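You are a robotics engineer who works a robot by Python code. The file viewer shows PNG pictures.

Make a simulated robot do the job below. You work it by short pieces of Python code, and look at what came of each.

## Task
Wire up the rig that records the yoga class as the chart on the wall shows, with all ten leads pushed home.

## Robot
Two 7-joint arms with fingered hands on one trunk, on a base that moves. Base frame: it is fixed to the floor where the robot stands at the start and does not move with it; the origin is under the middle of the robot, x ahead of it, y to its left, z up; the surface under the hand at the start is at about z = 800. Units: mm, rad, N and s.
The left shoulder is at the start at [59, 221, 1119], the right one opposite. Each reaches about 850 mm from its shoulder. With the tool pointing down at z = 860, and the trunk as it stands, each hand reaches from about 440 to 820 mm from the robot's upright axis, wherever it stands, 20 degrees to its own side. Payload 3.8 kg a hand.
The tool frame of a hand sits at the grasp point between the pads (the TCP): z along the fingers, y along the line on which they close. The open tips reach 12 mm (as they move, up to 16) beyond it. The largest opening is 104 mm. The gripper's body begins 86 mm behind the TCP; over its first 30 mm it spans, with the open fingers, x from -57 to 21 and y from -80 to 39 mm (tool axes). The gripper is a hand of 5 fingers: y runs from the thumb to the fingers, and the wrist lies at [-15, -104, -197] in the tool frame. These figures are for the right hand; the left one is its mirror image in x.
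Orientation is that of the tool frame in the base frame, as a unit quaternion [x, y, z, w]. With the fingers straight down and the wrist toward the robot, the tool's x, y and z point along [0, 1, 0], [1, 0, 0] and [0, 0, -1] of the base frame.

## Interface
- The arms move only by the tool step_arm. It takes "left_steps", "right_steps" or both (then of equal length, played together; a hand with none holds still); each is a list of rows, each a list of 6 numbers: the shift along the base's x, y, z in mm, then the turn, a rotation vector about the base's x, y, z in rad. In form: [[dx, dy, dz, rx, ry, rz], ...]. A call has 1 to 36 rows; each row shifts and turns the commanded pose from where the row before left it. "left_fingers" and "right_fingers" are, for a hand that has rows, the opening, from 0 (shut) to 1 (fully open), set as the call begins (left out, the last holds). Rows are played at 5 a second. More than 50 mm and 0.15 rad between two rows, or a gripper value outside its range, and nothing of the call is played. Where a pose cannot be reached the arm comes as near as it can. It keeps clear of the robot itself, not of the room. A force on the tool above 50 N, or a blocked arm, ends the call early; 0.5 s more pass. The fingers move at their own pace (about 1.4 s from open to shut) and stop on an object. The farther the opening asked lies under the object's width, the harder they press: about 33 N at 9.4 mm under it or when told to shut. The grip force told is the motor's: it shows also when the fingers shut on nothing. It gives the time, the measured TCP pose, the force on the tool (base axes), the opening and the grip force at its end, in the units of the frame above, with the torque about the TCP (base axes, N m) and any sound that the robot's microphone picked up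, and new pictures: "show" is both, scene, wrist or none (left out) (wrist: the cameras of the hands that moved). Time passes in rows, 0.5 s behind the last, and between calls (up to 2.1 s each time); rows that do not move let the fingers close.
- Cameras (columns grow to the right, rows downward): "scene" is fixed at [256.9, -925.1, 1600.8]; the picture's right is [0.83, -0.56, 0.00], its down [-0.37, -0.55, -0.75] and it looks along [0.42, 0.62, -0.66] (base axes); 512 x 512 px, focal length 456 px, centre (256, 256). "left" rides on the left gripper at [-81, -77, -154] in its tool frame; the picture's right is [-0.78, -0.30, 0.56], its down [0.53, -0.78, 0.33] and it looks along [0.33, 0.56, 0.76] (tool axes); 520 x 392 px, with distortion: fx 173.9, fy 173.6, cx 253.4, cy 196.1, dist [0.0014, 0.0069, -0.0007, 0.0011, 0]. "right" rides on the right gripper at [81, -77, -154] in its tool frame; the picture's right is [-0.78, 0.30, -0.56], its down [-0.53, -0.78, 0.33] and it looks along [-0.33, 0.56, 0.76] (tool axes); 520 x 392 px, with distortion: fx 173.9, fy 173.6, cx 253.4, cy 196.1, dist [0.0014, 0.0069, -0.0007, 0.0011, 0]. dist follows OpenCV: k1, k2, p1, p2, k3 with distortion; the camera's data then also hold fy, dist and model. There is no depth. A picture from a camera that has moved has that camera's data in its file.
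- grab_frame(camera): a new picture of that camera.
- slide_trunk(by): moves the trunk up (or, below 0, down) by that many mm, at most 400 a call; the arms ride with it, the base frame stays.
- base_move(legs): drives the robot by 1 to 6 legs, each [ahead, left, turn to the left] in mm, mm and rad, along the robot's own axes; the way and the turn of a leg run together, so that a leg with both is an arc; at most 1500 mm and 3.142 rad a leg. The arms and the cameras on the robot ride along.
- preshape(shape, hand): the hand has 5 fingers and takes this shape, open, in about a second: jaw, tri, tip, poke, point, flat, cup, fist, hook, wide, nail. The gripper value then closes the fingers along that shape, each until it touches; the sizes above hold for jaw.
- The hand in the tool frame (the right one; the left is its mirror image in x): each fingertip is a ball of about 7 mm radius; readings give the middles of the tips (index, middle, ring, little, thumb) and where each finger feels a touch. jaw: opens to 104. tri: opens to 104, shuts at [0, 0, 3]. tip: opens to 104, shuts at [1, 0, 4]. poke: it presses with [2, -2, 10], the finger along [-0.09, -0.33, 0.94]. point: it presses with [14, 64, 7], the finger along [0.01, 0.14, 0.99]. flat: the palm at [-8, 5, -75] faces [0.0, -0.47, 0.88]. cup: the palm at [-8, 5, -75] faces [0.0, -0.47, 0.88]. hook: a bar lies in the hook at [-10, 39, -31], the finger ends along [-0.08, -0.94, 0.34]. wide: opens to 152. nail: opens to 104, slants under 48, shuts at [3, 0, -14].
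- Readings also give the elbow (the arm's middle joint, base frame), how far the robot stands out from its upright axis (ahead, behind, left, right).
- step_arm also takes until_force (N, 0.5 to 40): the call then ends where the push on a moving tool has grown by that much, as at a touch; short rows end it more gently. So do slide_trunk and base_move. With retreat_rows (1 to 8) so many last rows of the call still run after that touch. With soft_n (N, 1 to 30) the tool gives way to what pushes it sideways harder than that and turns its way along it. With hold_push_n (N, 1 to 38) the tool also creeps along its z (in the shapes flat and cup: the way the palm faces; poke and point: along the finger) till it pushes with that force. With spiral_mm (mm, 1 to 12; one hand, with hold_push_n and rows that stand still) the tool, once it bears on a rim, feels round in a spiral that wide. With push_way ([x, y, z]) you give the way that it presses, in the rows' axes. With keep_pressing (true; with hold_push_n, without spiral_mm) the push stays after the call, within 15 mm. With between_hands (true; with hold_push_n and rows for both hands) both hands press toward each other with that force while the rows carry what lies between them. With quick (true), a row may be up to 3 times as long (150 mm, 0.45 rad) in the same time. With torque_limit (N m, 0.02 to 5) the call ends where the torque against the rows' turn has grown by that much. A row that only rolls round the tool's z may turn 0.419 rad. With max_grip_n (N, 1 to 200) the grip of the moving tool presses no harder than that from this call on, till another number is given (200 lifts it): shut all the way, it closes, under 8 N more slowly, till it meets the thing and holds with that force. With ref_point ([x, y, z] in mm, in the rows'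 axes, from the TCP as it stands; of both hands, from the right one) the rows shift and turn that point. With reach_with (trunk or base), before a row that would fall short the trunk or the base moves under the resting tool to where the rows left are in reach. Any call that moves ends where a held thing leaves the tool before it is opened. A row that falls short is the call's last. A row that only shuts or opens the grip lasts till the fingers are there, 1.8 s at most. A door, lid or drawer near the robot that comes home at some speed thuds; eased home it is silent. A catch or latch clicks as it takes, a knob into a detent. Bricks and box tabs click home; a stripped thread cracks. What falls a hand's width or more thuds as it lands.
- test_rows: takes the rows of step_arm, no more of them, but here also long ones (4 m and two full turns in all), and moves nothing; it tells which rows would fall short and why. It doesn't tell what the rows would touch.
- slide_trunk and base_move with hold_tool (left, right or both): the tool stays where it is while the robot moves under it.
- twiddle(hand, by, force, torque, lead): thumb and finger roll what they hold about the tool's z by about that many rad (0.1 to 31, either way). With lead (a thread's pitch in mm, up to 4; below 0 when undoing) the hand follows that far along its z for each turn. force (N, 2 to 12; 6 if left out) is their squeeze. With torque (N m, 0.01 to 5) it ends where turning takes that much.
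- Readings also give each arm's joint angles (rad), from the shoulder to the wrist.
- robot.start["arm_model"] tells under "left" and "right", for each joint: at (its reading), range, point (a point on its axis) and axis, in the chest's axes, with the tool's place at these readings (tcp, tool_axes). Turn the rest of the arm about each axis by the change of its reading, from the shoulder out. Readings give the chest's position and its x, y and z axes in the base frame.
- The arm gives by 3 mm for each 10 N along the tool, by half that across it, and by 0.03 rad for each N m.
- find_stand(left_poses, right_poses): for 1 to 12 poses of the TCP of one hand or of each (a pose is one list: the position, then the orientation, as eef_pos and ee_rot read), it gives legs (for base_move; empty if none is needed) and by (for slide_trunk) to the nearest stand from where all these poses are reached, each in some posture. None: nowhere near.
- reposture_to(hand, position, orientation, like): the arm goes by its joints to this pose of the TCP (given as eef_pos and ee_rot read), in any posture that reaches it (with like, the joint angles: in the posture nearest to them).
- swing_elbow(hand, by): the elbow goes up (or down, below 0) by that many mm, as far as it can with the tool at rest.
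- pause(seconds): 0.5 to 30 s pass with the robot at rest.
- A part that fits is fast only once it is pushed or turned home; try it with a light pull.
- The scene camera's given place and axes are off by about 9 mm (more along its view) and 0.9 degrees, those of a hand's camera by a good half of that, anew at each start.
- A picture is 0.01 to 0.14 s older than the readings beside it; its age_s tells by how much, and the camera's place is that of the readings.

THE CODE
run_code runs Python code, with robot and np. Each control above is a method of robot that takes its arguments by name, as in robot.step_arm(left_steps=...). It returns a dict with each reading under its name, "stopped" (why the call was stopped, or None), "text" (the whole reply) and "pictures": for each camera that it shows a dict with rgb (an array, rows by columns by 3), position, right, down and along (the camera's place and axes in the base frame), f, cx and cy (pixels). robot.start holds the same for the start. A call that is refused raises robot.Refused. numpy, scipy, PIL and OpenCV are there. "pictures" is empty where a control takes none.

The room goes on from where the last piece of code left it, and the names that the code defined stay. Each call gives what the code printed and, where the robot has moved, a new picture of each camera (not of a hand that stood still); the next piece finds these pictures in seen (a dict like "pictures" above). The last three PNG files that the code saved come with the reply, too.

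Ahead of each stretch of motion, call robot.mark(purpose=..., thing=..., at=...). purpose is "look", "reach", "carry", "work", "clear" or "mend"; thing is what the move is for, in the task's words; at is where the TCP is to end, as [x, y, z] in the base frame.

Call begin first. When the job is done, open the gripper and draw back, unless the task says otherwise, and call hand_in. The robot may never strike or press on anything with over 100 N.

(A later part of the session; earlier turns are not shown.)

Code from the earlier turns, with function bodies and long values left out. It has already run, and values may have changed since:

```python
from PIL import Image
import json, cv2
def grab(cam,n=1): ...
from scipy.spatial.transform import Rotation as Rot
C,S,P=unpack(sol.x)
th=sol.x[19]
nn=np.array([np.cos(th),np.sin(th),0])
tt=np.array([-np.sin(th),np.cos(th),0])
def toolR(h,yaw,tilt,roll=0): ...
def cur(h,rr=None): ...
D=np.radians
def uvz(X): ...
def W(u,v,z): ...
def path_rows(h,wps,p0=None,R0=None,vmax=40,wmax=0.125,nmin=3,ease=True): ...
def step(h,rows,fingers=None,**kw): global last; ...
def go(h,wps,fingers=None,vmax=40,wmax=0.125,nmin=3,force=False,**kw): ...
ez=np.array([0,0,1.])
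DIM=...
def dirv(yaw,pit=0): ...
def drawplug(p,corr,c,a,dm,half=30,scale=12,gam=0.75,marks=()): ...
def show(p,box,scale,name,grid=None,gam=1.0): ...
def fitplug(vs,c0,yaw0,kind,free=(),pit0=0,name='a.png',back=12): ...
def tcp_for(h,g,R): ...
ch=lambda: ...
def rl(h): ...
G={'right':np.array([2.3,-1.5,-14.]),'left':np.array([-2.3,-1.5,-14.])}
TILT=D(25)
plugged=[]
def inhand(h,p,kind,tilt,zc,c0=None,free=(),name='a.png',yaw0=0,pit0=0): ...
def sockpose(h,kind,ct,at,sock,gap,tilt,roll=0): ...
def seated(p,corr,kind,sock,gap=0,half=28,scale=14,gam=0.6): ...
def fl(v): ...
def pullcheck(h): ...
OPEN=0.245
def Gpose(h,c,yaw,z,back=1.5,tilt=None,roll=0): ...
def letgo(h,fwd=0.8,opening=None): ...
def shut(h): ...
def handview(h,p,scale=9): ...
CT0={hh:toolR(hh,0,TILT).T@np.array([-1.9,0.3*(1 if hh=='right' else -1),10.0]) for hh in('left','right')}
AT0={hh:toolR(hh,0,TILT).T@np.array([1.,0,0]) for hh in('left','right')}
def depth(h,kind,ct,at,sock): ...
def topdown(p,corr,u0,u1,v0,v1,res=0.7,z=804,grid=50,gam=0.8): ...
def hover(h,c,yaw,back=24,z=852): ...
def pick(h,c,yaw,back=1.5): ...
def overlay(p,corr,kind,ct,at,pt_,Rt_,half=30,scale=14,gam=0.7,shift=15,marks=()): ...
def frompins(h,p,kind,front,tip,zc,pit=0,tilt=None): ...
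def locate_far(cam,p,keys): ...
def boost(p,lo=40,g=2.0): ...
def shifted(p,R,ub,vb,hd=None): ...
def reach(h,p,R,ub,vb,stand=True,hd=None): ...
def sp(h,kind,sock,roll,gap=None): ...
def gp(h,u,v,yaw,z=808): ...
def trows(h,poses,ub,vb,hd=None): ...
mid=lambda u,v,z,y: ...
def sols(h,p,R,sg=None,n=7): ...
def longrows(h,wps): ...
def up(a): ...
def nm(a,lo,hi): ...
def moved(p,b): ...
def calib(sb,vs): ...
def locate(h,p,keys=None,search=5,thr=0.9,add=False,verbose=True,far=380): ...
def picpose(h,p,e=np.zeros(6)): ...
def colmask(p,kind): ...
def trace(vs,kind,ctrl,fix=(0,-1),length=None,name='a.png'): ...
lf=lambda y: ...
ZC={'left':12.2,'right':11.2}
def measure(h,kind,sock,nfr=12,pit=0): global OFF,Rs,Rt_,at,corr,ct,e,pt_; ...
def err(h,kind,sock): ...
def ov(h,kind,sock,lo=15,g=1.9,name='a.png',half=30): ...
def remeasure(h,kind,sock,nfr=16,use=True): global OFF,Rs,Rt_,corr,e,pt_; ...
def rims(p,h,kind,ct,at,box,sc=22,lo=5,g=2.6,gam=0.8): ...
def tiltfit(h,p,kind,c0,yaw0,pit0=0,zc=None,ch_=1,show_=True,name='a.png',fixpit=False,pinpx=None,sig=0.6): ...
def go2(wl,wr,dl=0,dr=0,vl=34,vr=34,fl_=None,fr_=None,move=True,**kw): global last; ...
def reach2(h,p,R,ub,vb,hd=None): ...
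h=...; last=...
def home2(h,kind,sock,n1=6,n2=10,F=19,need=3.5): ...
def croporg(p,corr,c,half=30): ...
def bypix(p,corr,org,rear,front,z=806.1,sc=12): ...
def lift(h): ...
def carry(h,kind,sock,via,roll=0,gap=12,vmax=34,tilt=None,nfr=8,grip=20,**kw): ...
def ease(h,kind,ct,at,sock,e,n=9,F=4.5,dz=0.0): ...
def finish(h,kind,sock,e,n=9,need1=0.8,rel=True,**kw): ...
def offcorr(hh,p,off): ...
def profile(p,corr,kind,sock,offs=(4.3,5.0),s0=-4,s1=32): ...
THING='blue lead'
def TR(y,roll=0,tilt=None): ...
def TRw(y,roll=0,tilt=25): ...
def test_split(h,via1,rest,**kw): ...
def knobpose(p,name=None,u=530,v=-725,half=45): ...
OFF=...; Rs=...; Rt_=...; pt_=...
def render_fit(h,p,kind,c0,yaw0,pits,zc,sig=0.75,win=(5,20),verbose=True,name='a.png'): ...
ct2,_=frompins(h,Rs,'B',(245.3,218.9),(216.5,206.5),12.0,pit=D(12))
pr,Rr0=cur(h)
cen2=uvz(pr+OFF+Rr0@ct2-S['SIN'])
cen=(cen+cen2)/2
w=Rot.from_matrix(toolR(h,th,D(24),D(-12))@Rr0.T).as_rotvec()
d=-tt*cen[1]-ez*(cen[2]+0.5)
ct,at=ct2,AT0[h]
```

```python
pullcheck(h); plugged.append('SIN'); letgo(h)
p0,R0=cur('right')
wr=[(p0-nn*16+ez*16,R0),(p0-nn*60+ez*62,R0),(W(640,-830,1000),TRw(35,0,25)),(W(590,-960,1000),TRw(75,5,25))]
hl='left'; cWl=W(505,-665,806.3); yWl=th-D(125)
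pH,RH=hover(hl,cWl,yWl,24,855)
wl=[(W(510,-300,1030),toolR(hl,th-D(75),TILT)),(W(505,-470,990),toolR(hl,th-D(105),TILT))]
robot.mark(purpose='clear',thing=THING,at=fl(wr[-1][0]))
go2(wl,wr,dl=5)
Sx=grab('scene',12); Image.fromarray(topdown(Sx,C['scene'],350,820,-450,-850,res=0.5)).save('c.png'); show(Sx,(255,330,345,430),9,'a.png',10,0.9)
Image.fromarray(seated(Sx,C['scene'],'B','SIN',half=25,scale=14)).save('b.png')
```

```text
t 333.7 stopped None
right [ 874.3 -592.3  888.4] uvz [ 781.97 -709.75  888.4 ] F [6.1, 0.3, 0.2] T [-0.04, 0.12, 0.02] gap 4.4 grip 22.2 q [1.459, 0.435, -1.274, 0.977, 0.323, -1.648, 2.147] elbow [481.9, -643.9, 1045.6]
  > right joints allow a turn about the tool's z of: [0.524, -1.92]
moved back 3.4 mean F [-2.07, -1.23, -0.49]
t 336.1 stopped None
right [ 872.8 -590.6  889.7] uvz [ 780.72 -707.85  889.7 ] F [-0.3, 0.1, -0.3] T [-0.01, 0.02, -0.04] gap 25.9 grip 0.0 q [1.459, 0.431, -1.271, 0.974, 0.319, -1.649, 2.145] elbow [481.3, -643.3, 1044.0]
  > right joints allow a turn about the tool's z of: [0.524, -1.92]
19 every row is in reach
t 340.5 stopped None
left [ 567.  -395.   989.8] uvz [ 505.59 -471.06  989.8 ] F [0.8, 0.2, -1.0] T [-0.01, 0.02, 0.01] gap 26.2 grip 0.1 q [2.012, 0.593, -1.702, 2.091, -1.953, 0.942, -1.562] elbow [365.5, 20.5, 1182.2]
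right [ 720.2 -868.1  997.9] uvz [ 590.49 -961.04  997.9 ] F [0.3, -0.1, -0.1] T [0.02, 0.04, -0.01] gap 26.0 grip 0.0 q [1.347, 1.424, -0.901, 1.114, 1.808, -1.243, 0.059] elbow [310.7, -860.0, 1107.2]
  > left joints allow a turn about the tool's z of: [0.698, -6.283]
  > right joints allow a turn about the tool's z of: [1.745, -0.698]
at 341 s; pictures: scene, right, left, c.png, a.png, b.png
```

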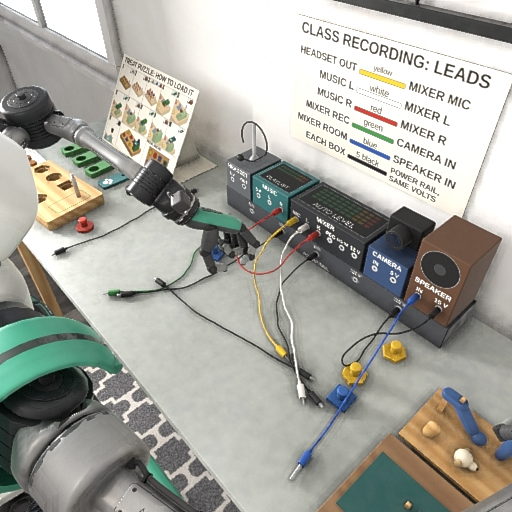

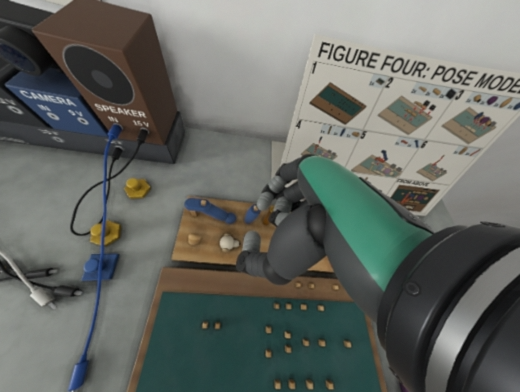

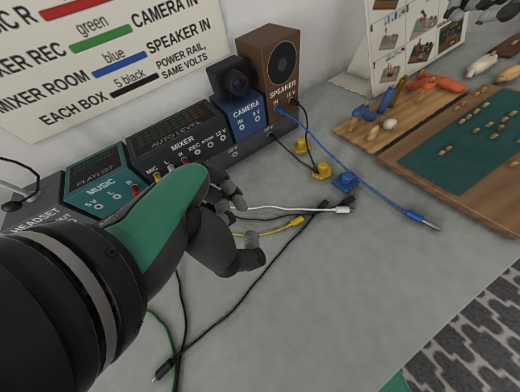

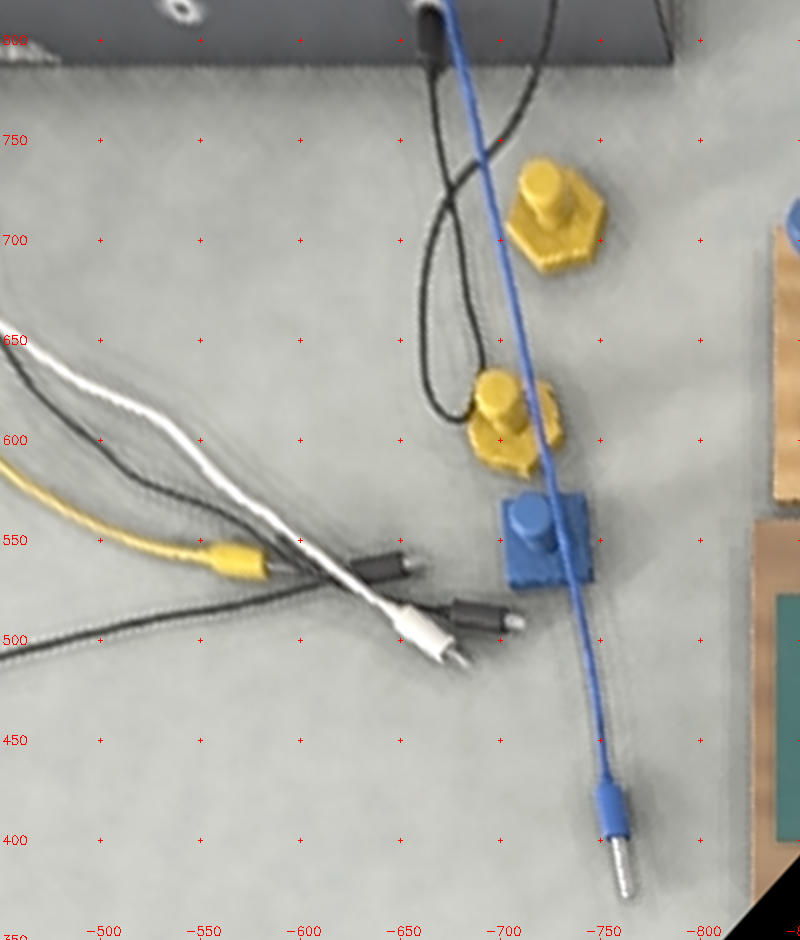

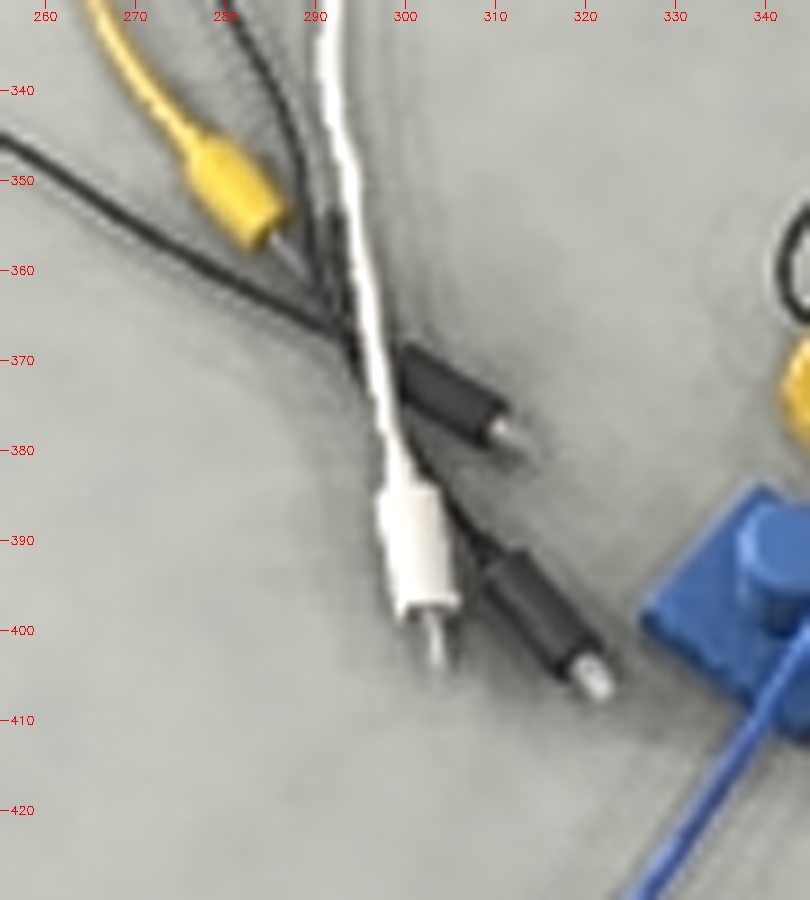

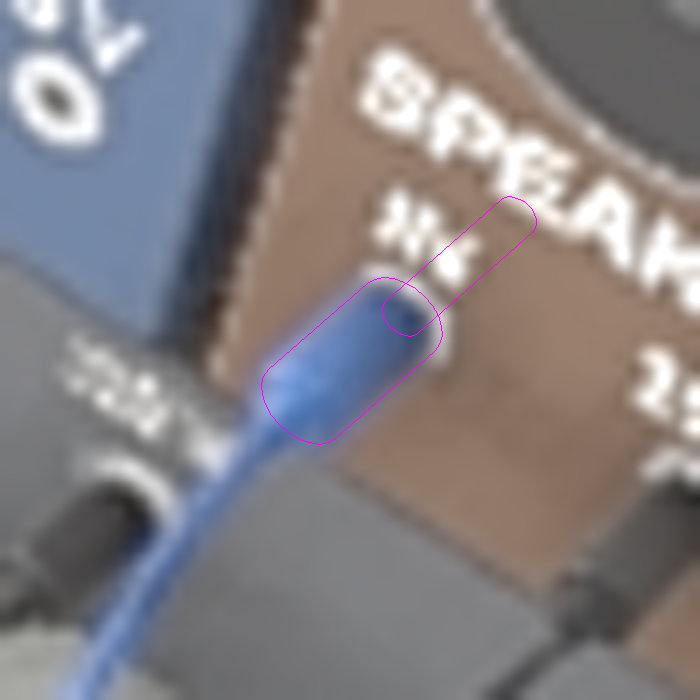

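```python
h='left'; THING='white lead'
Sc=grab('scene',8)
Image.fromarray(cv2.resize(np.clip(Sc['rgb'],0,255).astype(np.uint8),None,fx=2,fy=2,interpolation=cv2.INTER_CUBIC)).save('a.png')
Lp=grab('left',14)
Image.fromarray(cv2.resize(np.clip(Lp['rgb'],0,255).astype(np.uint8),None,fx=2.2,fy=2.2,interpolation=cv2.INTER_CUBIC)).save('b.png')
print(C, G, CT0, AT0, TILT, OPEN, ZC)
```

```text
{'scene': array([ 8.83, 11.15,  5.2 , -0.01, -0.01,  0.01]), 'left': array([ 2.01,  2.97, -9.34,  0.  ,  0.  ,  0.  ]), 'right': array([ 0.62,  3.88,  6.64, -0.  ,  0.  ,  0.  ])} {'right': array([  2.3,  -1.5, -14. ]), 'left': array([ -2.3,  -1.5, -14. ])} {'left': array([ -4.25,  -0.6 , -11.48]), 'right': array([  2.86,   0.  , -11.58])} {'left': array([-0.91,  0.  ,  0.42]), 'right': array([0.91, 0.  , 0.42])} 0.4363323129985824 0.245 {'left': 12.2, 'right': 11.7}
at 341 s; pictures: a.png, b.png
```

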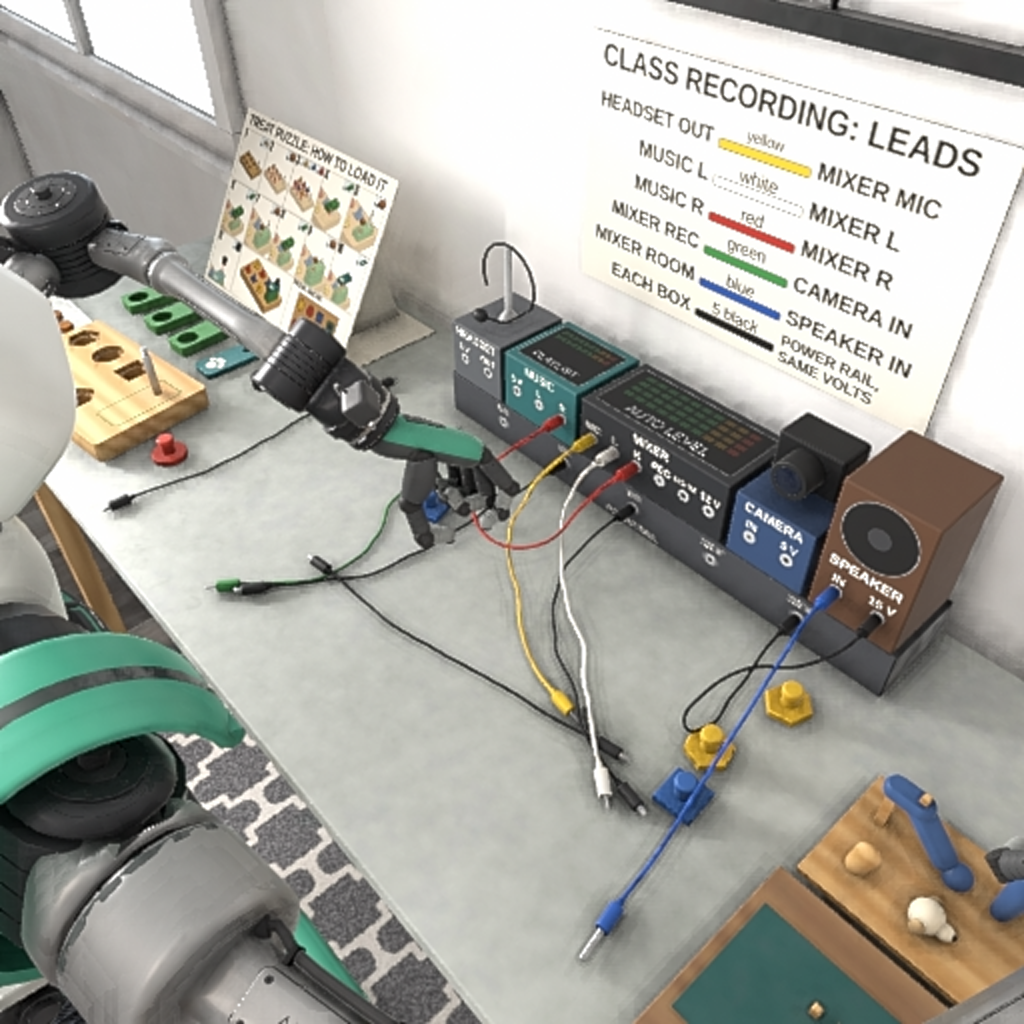

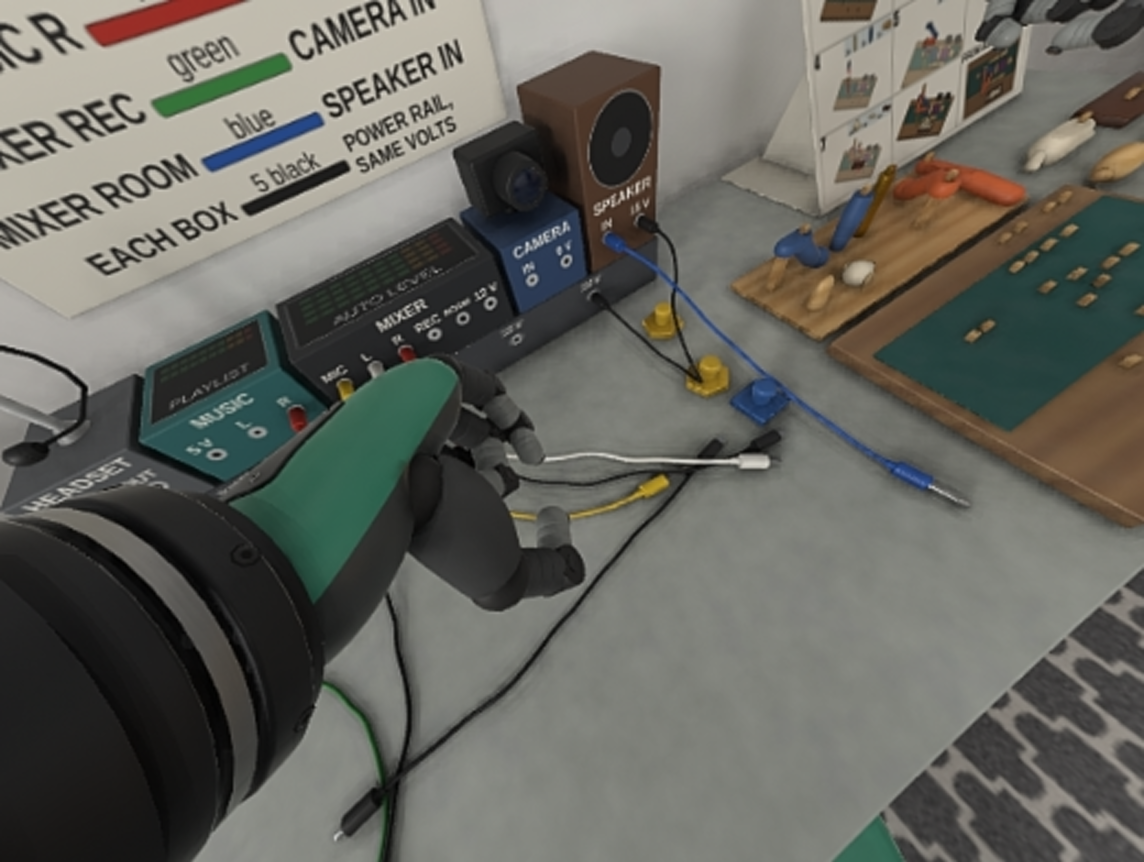

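```python
h='left'; THING='white lead'
OFF=W(0,-2.0,-0.7)
print(uvz(pH), uvz(cur(h)[0]))
robot.mark(purpose='reach',thing=THING,at=fl(Gpose(h,cWl,yWl,808)[0]))
r=go(h,[(pH,RH)],vmax=34)
if r:
    Lp=grab(h,16)
    cW,yW,_,_=fitplug([(Lp,C[h])],cWl,yWl,'W',back=-3)
    Image.fromarray(topdown(boost(Lp,10,1.4),C[h],440,600,-580,-760,res=0.2,z=805,grid=20)).save('b.png')
```

```text
[ 517.8  -649.34  841.34] [ 505.59 -471.06  989.8 ]
9 every row is in reach
t 342.9 stopped None
left [ 602.6 -568.3  841. ] uvz [ 516.38 -647.65  841.  ] F [-0.5, -0.2, -0.2] T [0.0, -0.02, -0.01] gap 26.2 grip 0.0 q [1.705, -0.023, -1.845, 1.386, -1.915, 0.581, -1.977] elbow [434.5, -144.0, 1096.6]
  > left joints allow a turn about the tool's z of: [0.175, -1.222]
plug W uvz [ 501.28 -664.64  806.3 ] yaw rel -127.1 pit 0.0 {'L': 24.0, 'D': 12.6, 'pl': 14.0, 'pd': 3.2} rms 0.45
at 343 s; pictures: scene, left, a.png, b.png
```

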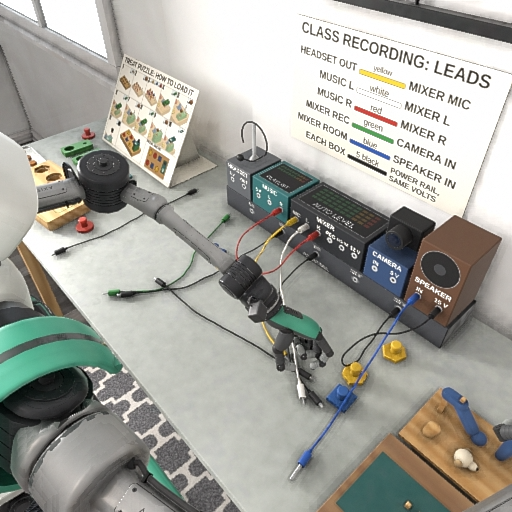

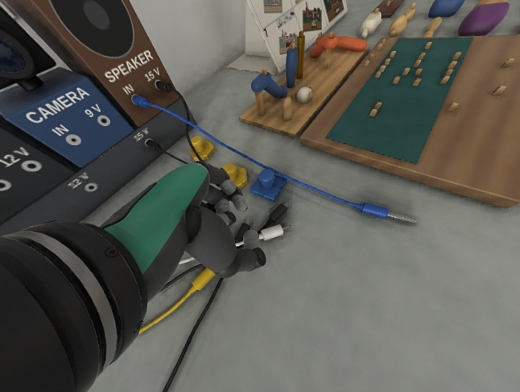

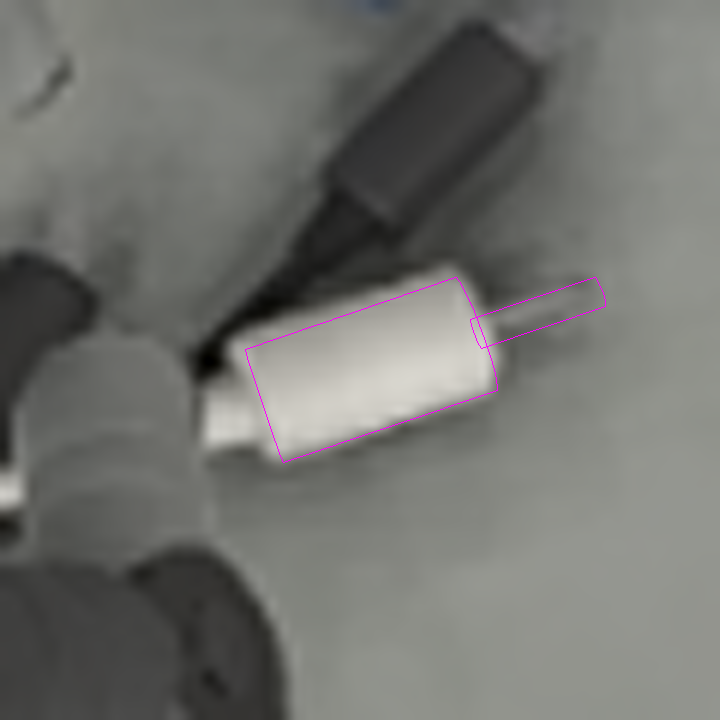

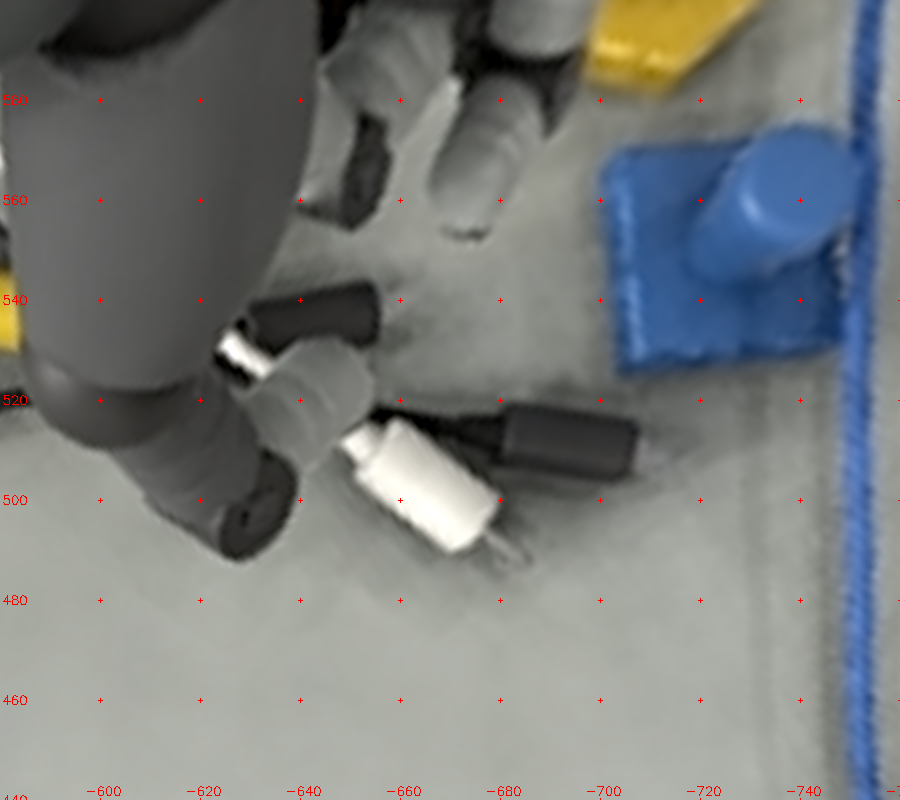

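```python
tp=np.array(last['left_fingertips']); print(tp)
R1=toolR(h,yW,D(20),D(10))
Pi=cW+dirv(yW)*1.5+lf(yW)*11.6; Pi[2]=815.3
p1=Pi-R1@tp[0]
print('thumb',uvz(p1+R1@tp[4]),'G',uvz(p1+R1@G[h]))
robot.mark(purpose='reach',thing=THING,at=fl(p1))
r=go(h,[(p1+ez*14-dirv(yW)*3,R1),(p1,R1)],vmax=16)
rl(h)
Lp=grab(h,12); Image.fromarray(handview(h,boost(Lp,10,1.4))).save('a.png')
p0,R0_=cur(h); print('index',uvz(p0+R0_@tp[0]),'want',uvz(Pi))
```

```text
[[ -1.4  19.5 -13.1]
 [  9.2  -3.2 -46.9]
 [ 24.9  -7.6 -54. ]
 [ 38.5  -7.8 -62.5]
 [ -3.2 -19.  -15.2]]
thumb [ 478.43 -650.47  811.16] G [ 492.64 -660.67  812.79]
6 every row is in reach
t 344.5 stopped None
left [ 584.6 -588.   800.1] uvz [ 495.78 -664.61  800.1 ] F [-0.2, 0.2, 1.6] T [-0.01, -0.05, 0.03] gap 26.3 grip 0.0 q [1.504, -0.024, -1.801, 1.459, -2.503, 0.641, -1.742] elbow [420.7, -143.7, 1039.3]
  > left joints allow a turn about the tool's z of: [1.222, -1.222]
['fingertips: [[-1.4, 19.5, -13.1], [9.2, -3.2, -46.9], [24.9, -7.6, -54.0], [38.5, -7.8, -62.5], [-3.2, -19.0, -15.2]]', 'touch: [[-4.8, 22.1, -7.6], -, -, -, -]']
index [ 511.1  -672.41  816.17] want [ 509.63 -672.83  815.3 ]
at 344 s; pictures: scene, left, a.png
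```

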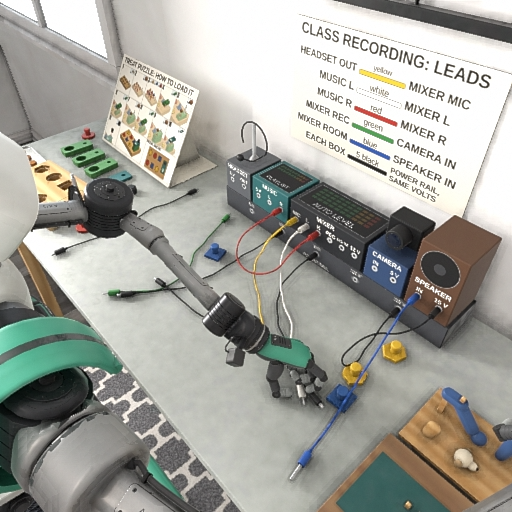

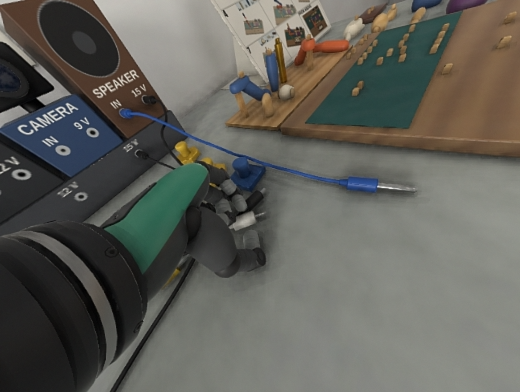

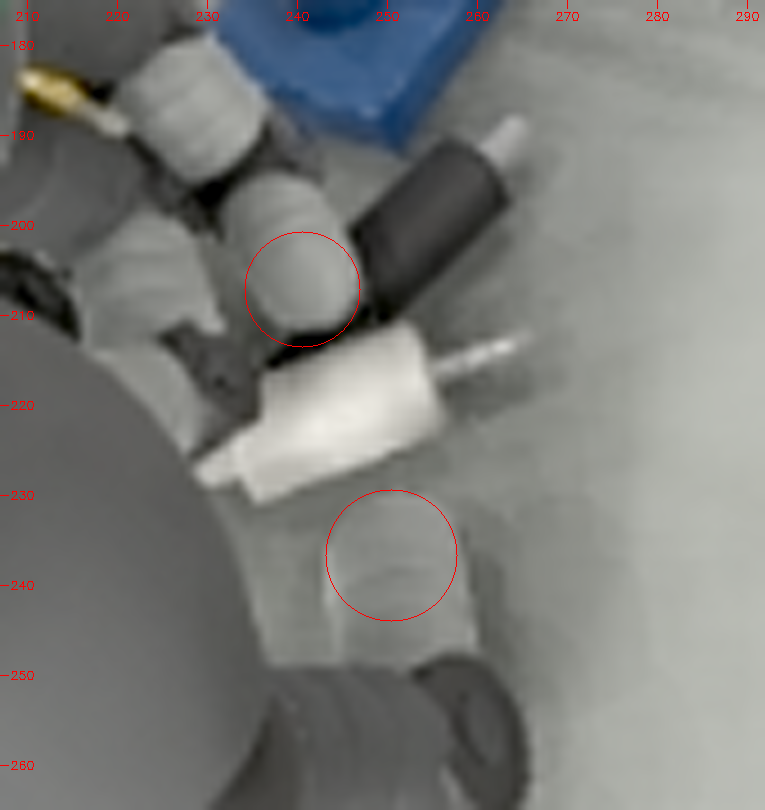

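```python
robot.mark(purpose='reach',thing=THING,at=fl(cur(h)[0]-lf(yW)*3-ez*3))
step(h,[fl(-lf(yW)*1.5+ez*0.4)+[0,0,0],fl(-lf(yW)*1.5)+[0,0,0]]+[[0]*6]*4,fingers=0.0,max_grip_n=4,hold_push_n=1.5,push_way=[0,0,-1]); rl(h)
p0,R0_=cur(h); tp=np.array(last['left_fingertips']); print('index',uvz(p0+R0_@tp[0]),'thumb',uvz(p0+R0_@tp[4]))
Lp=grab(h,12); Image.fromarray(handview(h,boost(Lp,10,1.4))).save('a.png')
```

```text
t 346.2 stopped None
left [ 581.5 -587.4  799.7] uvz [ 492.79 -663.58  799.7 ] F [0.6, 0.7, 0.8] T [0.0, 0.02, 0.02] gap 8.5 grip 4.0 q [1.504, -0.017, -1.799, 1.475, -2.506, 0.646, -1.735] elbow [423.1, -144.8, 1038.4]
  > left joints allow a turn about the tool's z of: [1.222, -1.222]
['mean force: [0.32, -0.03, 0.61]', 'fingertips: [[-4.0, 9.8, -13.5], [9.3, -2.8, -52.8], [24.8, -7.0, -60.0], [35.9, -7.8, -66.7], [-3.1, -14.3, -14.9]]', 'touch: [[-0.1, 5.1, -8.3], -, -, -, [-1.1, -8.4, -7.8]]']
index [ 499.   -667.28  815.26] thumb [ 480.84 -651.68  812.02]
at 346 s; pictures: scene, left, a.png
```

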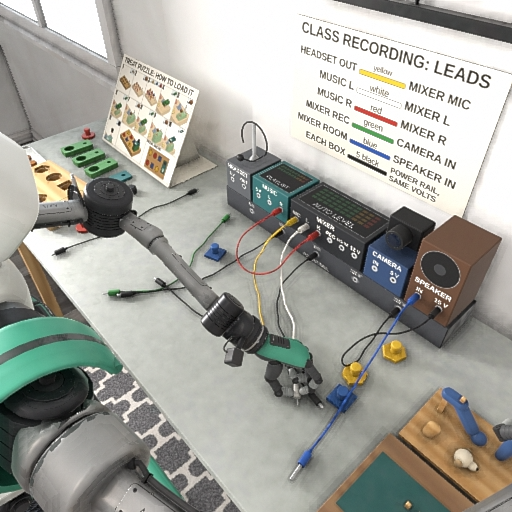

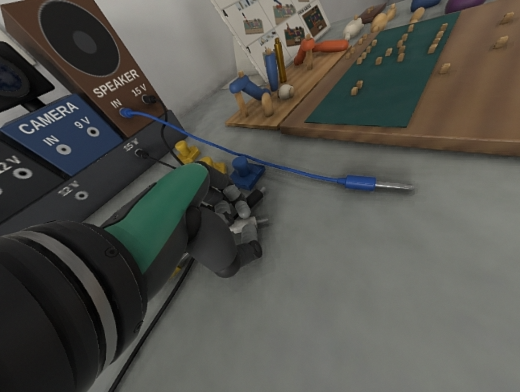

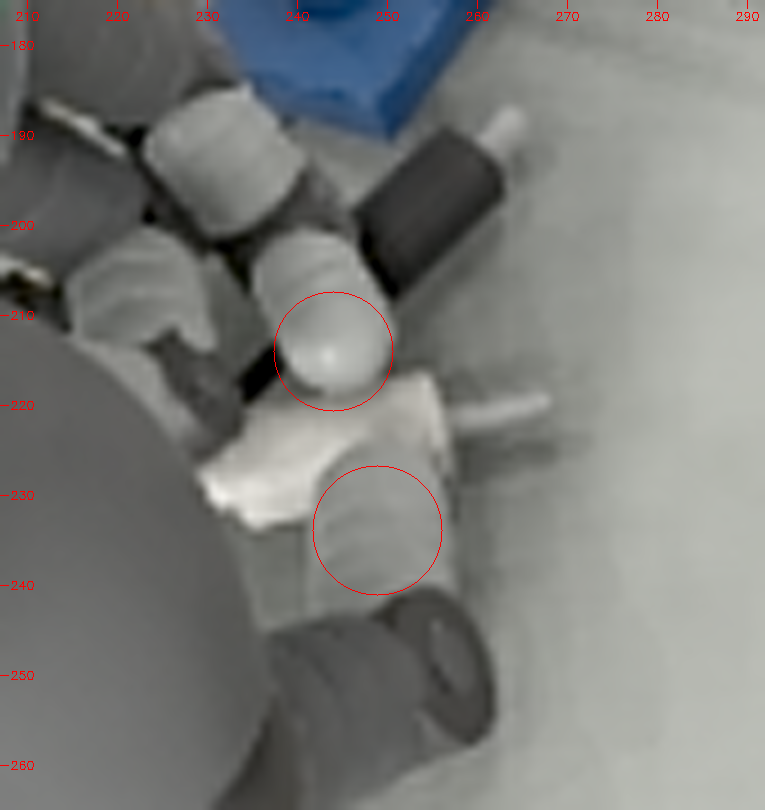

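```python
p0,R0_=cur(h); g0=p0+R0_@G[h]
R2=Rot.from_rotvec(ez*D(8)).as_matrix()@R0_
g2=W(458,-623,g0[2]+0.6); p2=tcp_for(h,g2,R2)
robot.mark(purpose='carry',thing=THING,at=fl(p2))
go(h,[(p2,R2)],vmax=12); rl(h)
Lp=grab(h,12); Image.fromarray(handview(h,boost(Lp,10,1.4))).save('a.png')
Image.fromarray(topdown(boost(Lp,10,1.4),C[h],420,600,-540,-760,res=0.25,z=805,grid=20)).save('b.png')
```

```text
7 every row is in reach
t 348.3 stopped None
left [ 543.3 -555.   800.8] uvz [ 459.55 -626.11  800.8 ] F [-0.5, -0.2, 0.6] T [0.02, 0.0, 0.0] gap 8.3 grip 4.2 q [1.436, 0.098, -1.773, 1.731, -2.73, 0.895, -1.51] elbow [409.0, -111.0, 1017.9]
  > left joints allow a turn about the tool's z of: [2.094, -1.571]
['fingertips: [[-4.5, 9.9, -13.4], [9.6, -2.9, -55.5], [25.3, -5.6, -62.0], [35.9, -7.1, -68.2], [-2.2, -14.0, -15.0]]', 'touch: [[0.7, 4.6, -8.1], -, -, -, [-1.1, -8.0, -9.4]]']
at 348 s; pictures: scene, left, a.png, b.png
```

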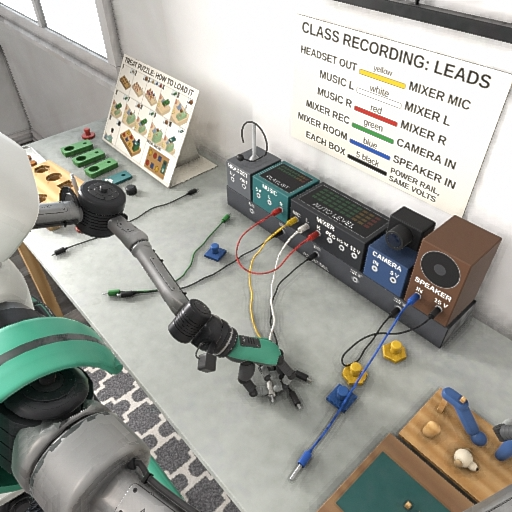

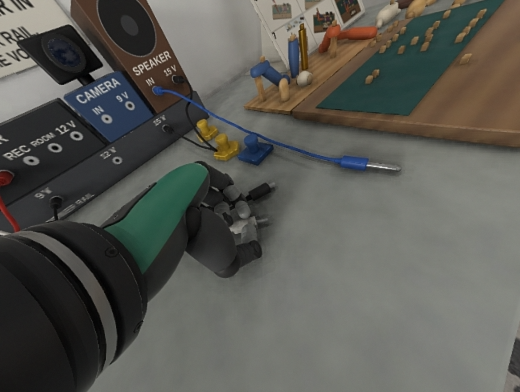

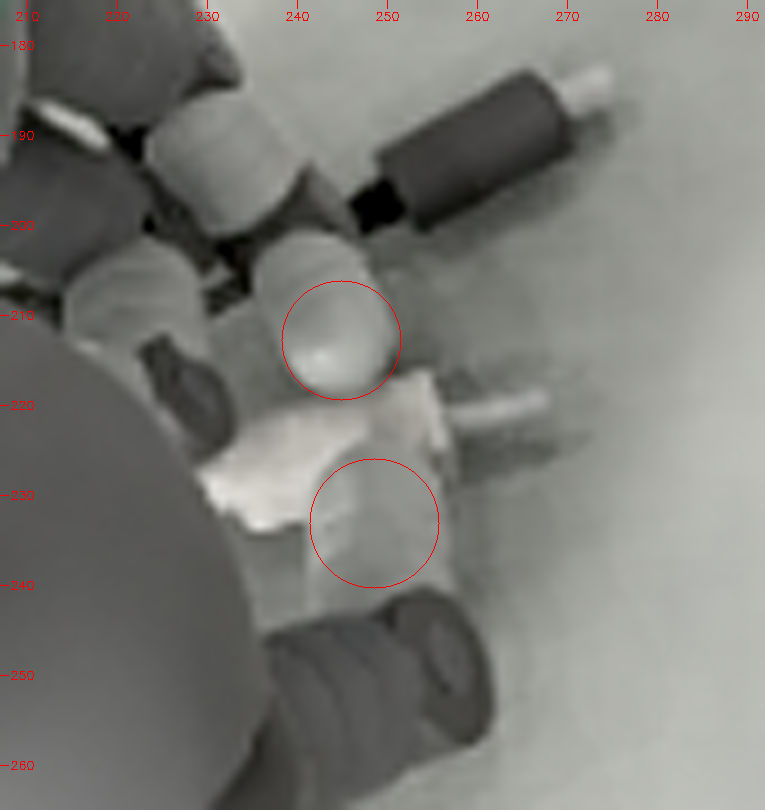

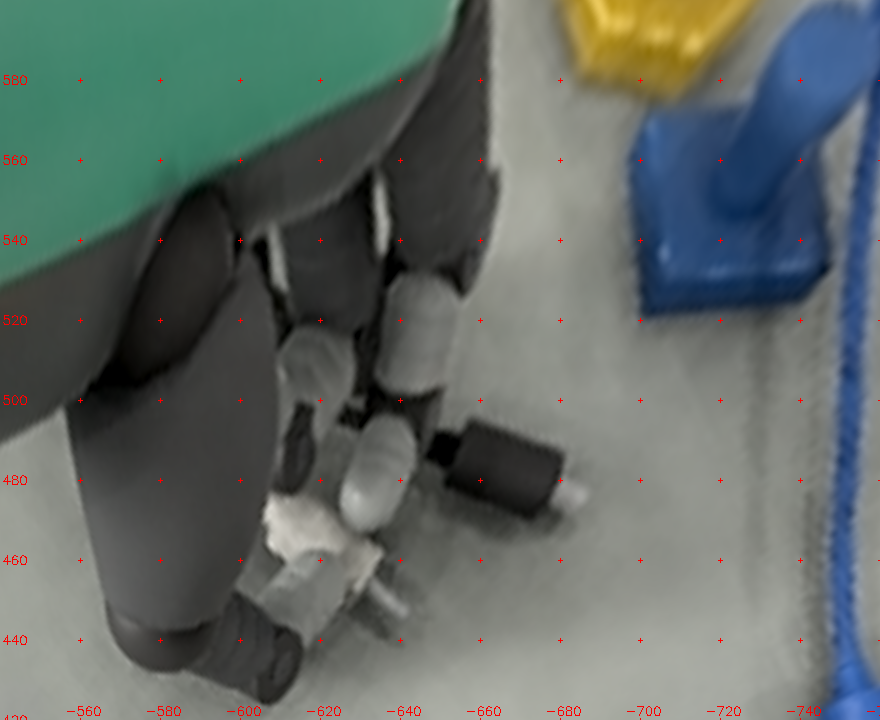

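```python
Sc=grab('scene',12)
show(Sc,(215,320,345,430),8,'a.png',gam=0.7)
Image.fromarray(topdown(Sc,C['scene'],420,640,-500,-760,res=0.3,z=805,grid=20,gam=0.7)).save('b.png')
org=croporg(Lp,C[h],W(462,-622,806.3)); 
Image.fromarray(drawplug(boost(Lp,10,1.4),C[h],W(461,-621,806.6),dirv(th+D(-126)),DIM['W'],30,12)).save('c.png')
```

```text
at 348 s; pictures: a.png, b.png, c.png
```

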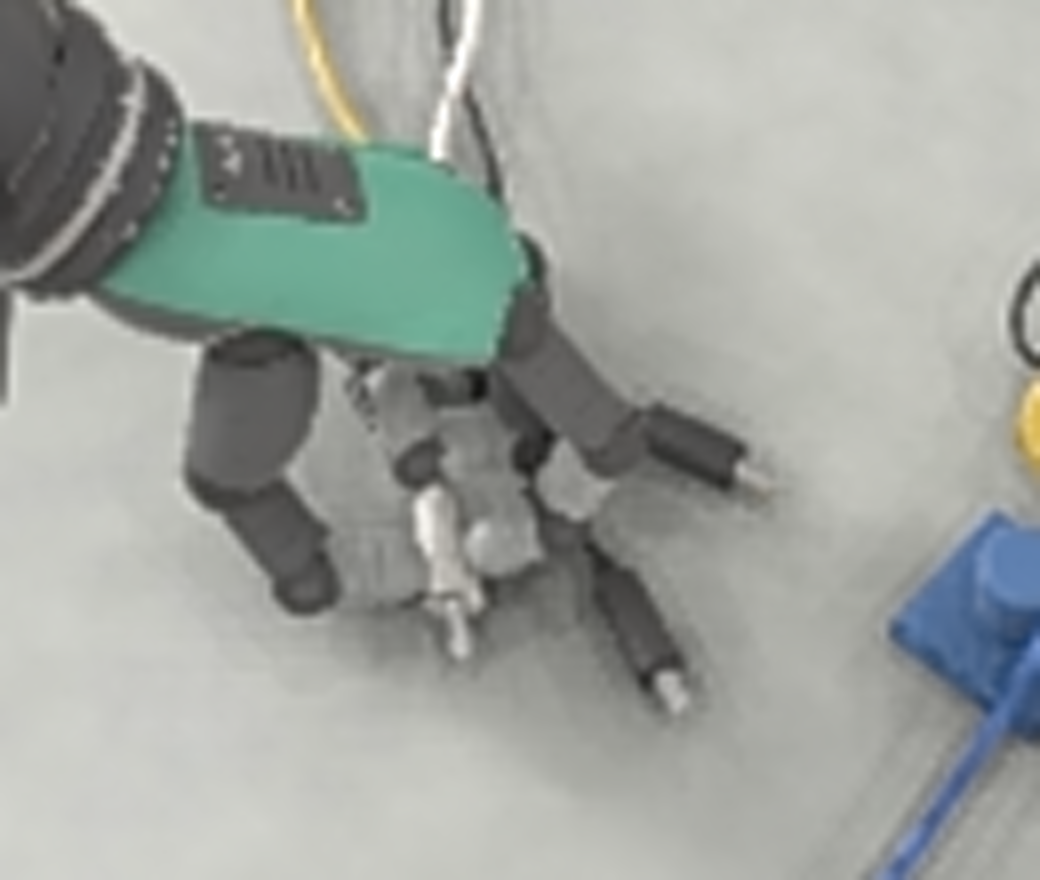

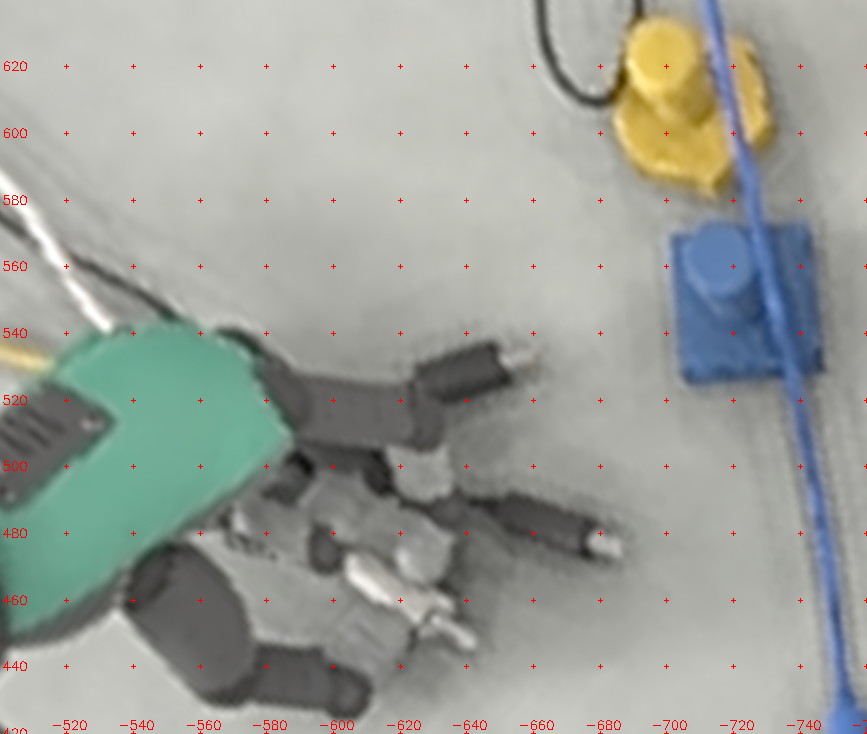

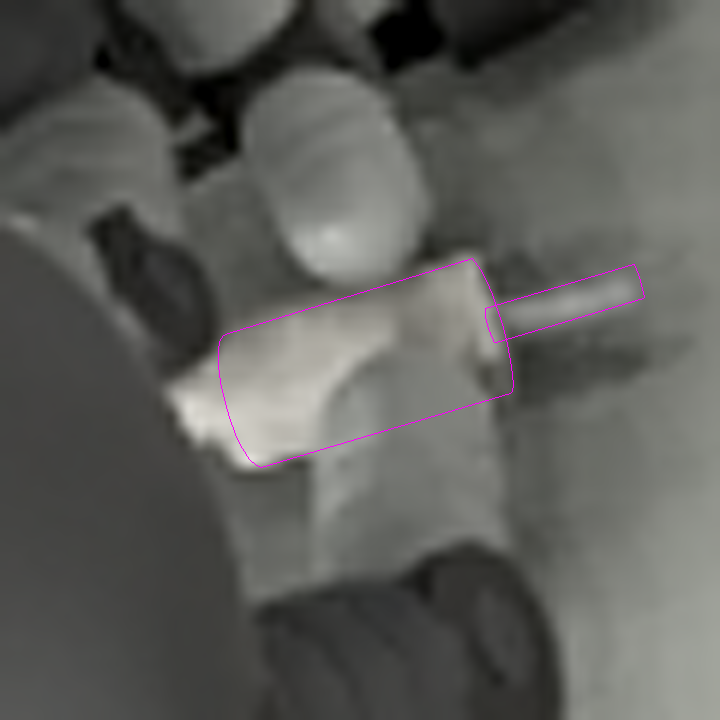

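```python
p0,R0_=cur(h); cW=W(461,-621,806.3)
Rz=Rot.from_rotvec(ez*D(11)).as_matrix(); cW2=cW+W(-12,6,0); yW2=th+D(-115)
p2=cW2+Rz@(p0-cW); R2=Rz@R0_
robot.mark(purpose='carry',thing=THING,at=fl(p2))
go(h,[(p2,R2)],vmax=12)
pB,RB=Gpose(h,cW2,yW2,810.5,2.0,D(24),D(1.5))
robot.mark(purpose='reach',thing=THING,at=fl(pB-ez*3))
p0,R0_=cur(h)
rows=[[0]*6]+path_rows(h,[(pB,RB)],vmax=10,wmax=0.08)
step(h,rows,fingers=0.21)
step(h,[[0]*6]*5,hold_push_n=3,push_way=[0,0,-1]); rl(h)
p0,R0_=cur(h); print('G',uvz(p0+R0_@G[h]))
Lp=grab(h,12); Image.fromarray(handview(h,boost(Lp,10,1.4))).save('a.png')
```

```text
4 every row is in reach
t 349.5 stopped None
left [ 531.1 -552.4  800.1] uvz [ 447.83 -621.82  800.1 ] F [-0.4, -0.3, 0.7] T [-0.04, 0.01, 0.0] gap 8.3 grip 4.0 q [1.374, 0.063, -1.759, 1.787, -2.845, 1.134, -1.333] elbow [410.2, -121.9, 1004.3]
  > left joints allow a turn about the tool's z of: [2.443, -1.396]
t 352.4 stopped None
left [ 534.1 -546.7  797.3] uvz [ 451.61 -616.6   797.3 ] F [0.1, -0.1, -0.6] T [-0.01, -0.02, 0.04] gap 21.4 grip 0.0 q [1.421, 0.119, -1.728, 1.733, -2.566, 0.927, -1.522] elbow [411.1, -104.9, 1019.9]
  > left joints allow a turn about the tool's z of: [2.094, -1.571]
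t 353.9 stopped None
left [ 534.3 -547.5  793.6] uvz [ 451.69 -617.42  793.6 ] F [-0.1, 0.8, 4.2] T [0.04, 0.1, -0.02] gap 21.8 grip 0.1 q [1.415, 0.117, -1.731, 1.728, -2.571, 0.92, -1.522] elbow [412.8, -106.4, 1017.0]
  > left joints allow a turn about the tool's z of: [2.094, -1.571]
['mean force: [0.03, 0.5, 1.88]', 'fingertips: [[-2.5, 18.0, -13.3], [9.5, -4.0, -47.4], [24.8, -7.2, -54.8], [37.4, -7.7, -62.5], [-2.9, -18.2, -16.8]]', 'touch: [-, [6.9, 1.9, -24.8], -, -, [1.0, -20.7, -8.3]]']
G [ 451.5  -613.46  807.31]
at 354 s; pictures: scene, left, a.png
```

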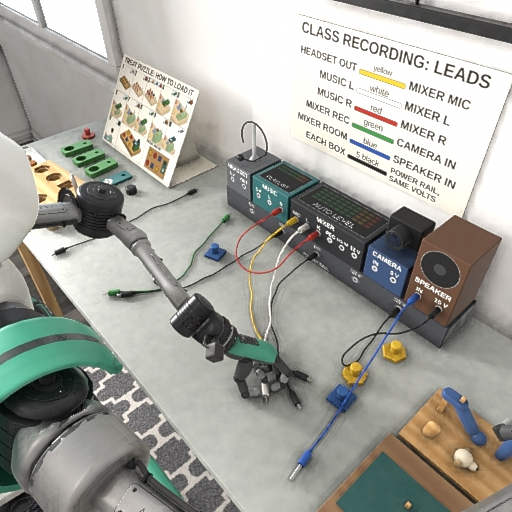

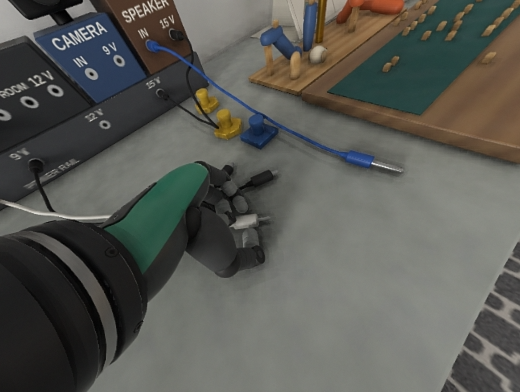

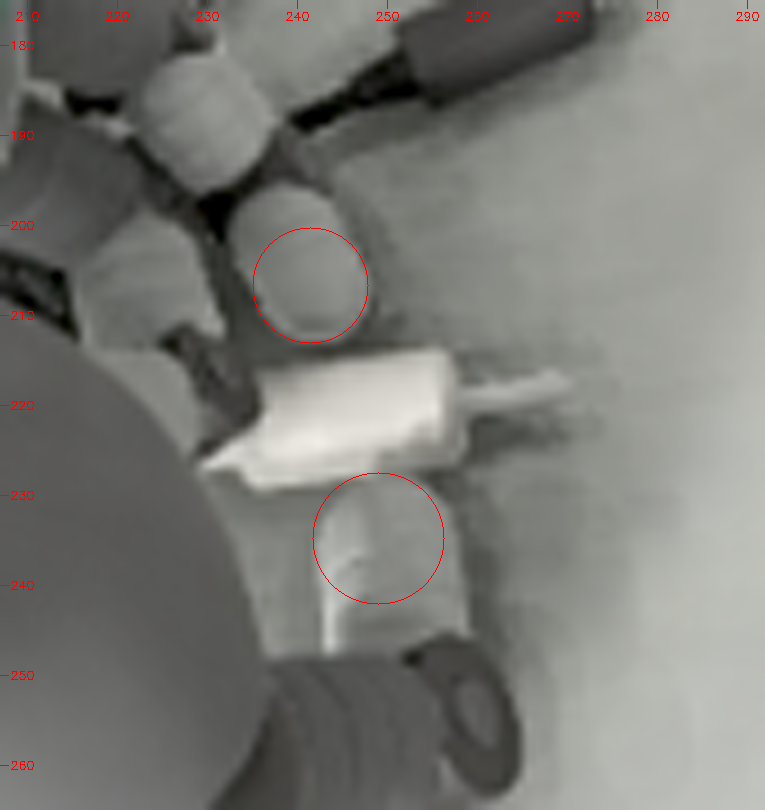

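```python
shut(h)
Lp=grab(h,12); Image.fromarray(handview(h,boost(Lp,10,1.4))).save('a.png')
ct,at=inhand(h,boost(Lp,10,1.4),'W',D(24),ZC[h],name='b.png')
viaW=[(W(475,-585,880),-105,0),(W(545,-450,965),-65,0.2),(W(640,-300,960),-15,0.8),(W(715,-268,915),0,1)]
pT,RT=sockpose(h,'W',CT0[h],AT0[h],'ML',13,TILT,D(-18))
wps=[(p,toolR(h,th+D(y),TILT,D(-18)*f)) for p,y,f in viaW]+[(pT,RT)]
print(robot.test_rows(left_steps=longrows(h,wps))['text'][:400]); print(uvz(pT))
```

```text
t 355.9 stopped None
left [ 534.3 -547.6  793.1] uvz [ 451.68 -617.52  793.1 ] F [-0.6, 0.6, 2.5] T [0.0, 0.02, -0.02] gap 8.6 grip 4.8 q [1.414, 0.117, -1.733, 1.726, -2.573, 0.922, -1.52] elbow [411.7, -104.7, 1014.4]
  > left joints allow a turn about the tool's z of: [2.094, -1.571]
['mean force: [-0.32, -0.05, 2.35]', 'fingertips: [[-4.0, 10.6, -13.1], [8.8, -2.5, -55.5], [24.1, -6.1, -62.9], [36.2, -6.8, -68.1], [-3.1, -12.2, -16.2]]', 'touch: [[-3.6, 6.4, -13.1], -, -, -, [-4.4, -9.4, -11.3]]']
G [ 451.45 -613.58  806.81]
in hand (level frame) [-3.9  -1.66 12.2 ] rel G [-0.3  -0.16 -1.53] yaw 2.2 rms 0.6
every row is in reach
left fingertips at the last pose, as now bent (base frame): [[778.0, -147.0, 898.0], [749.0, -153.0, 933.0], [733.0, -158.0, 934.0], [720.0, -161.0, 934.0], [779.0, -168.0, 907.0]]
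[ 751.28 -270.38  888.61]
at 356 s; pictures: scene, left, a.png, b.png
```

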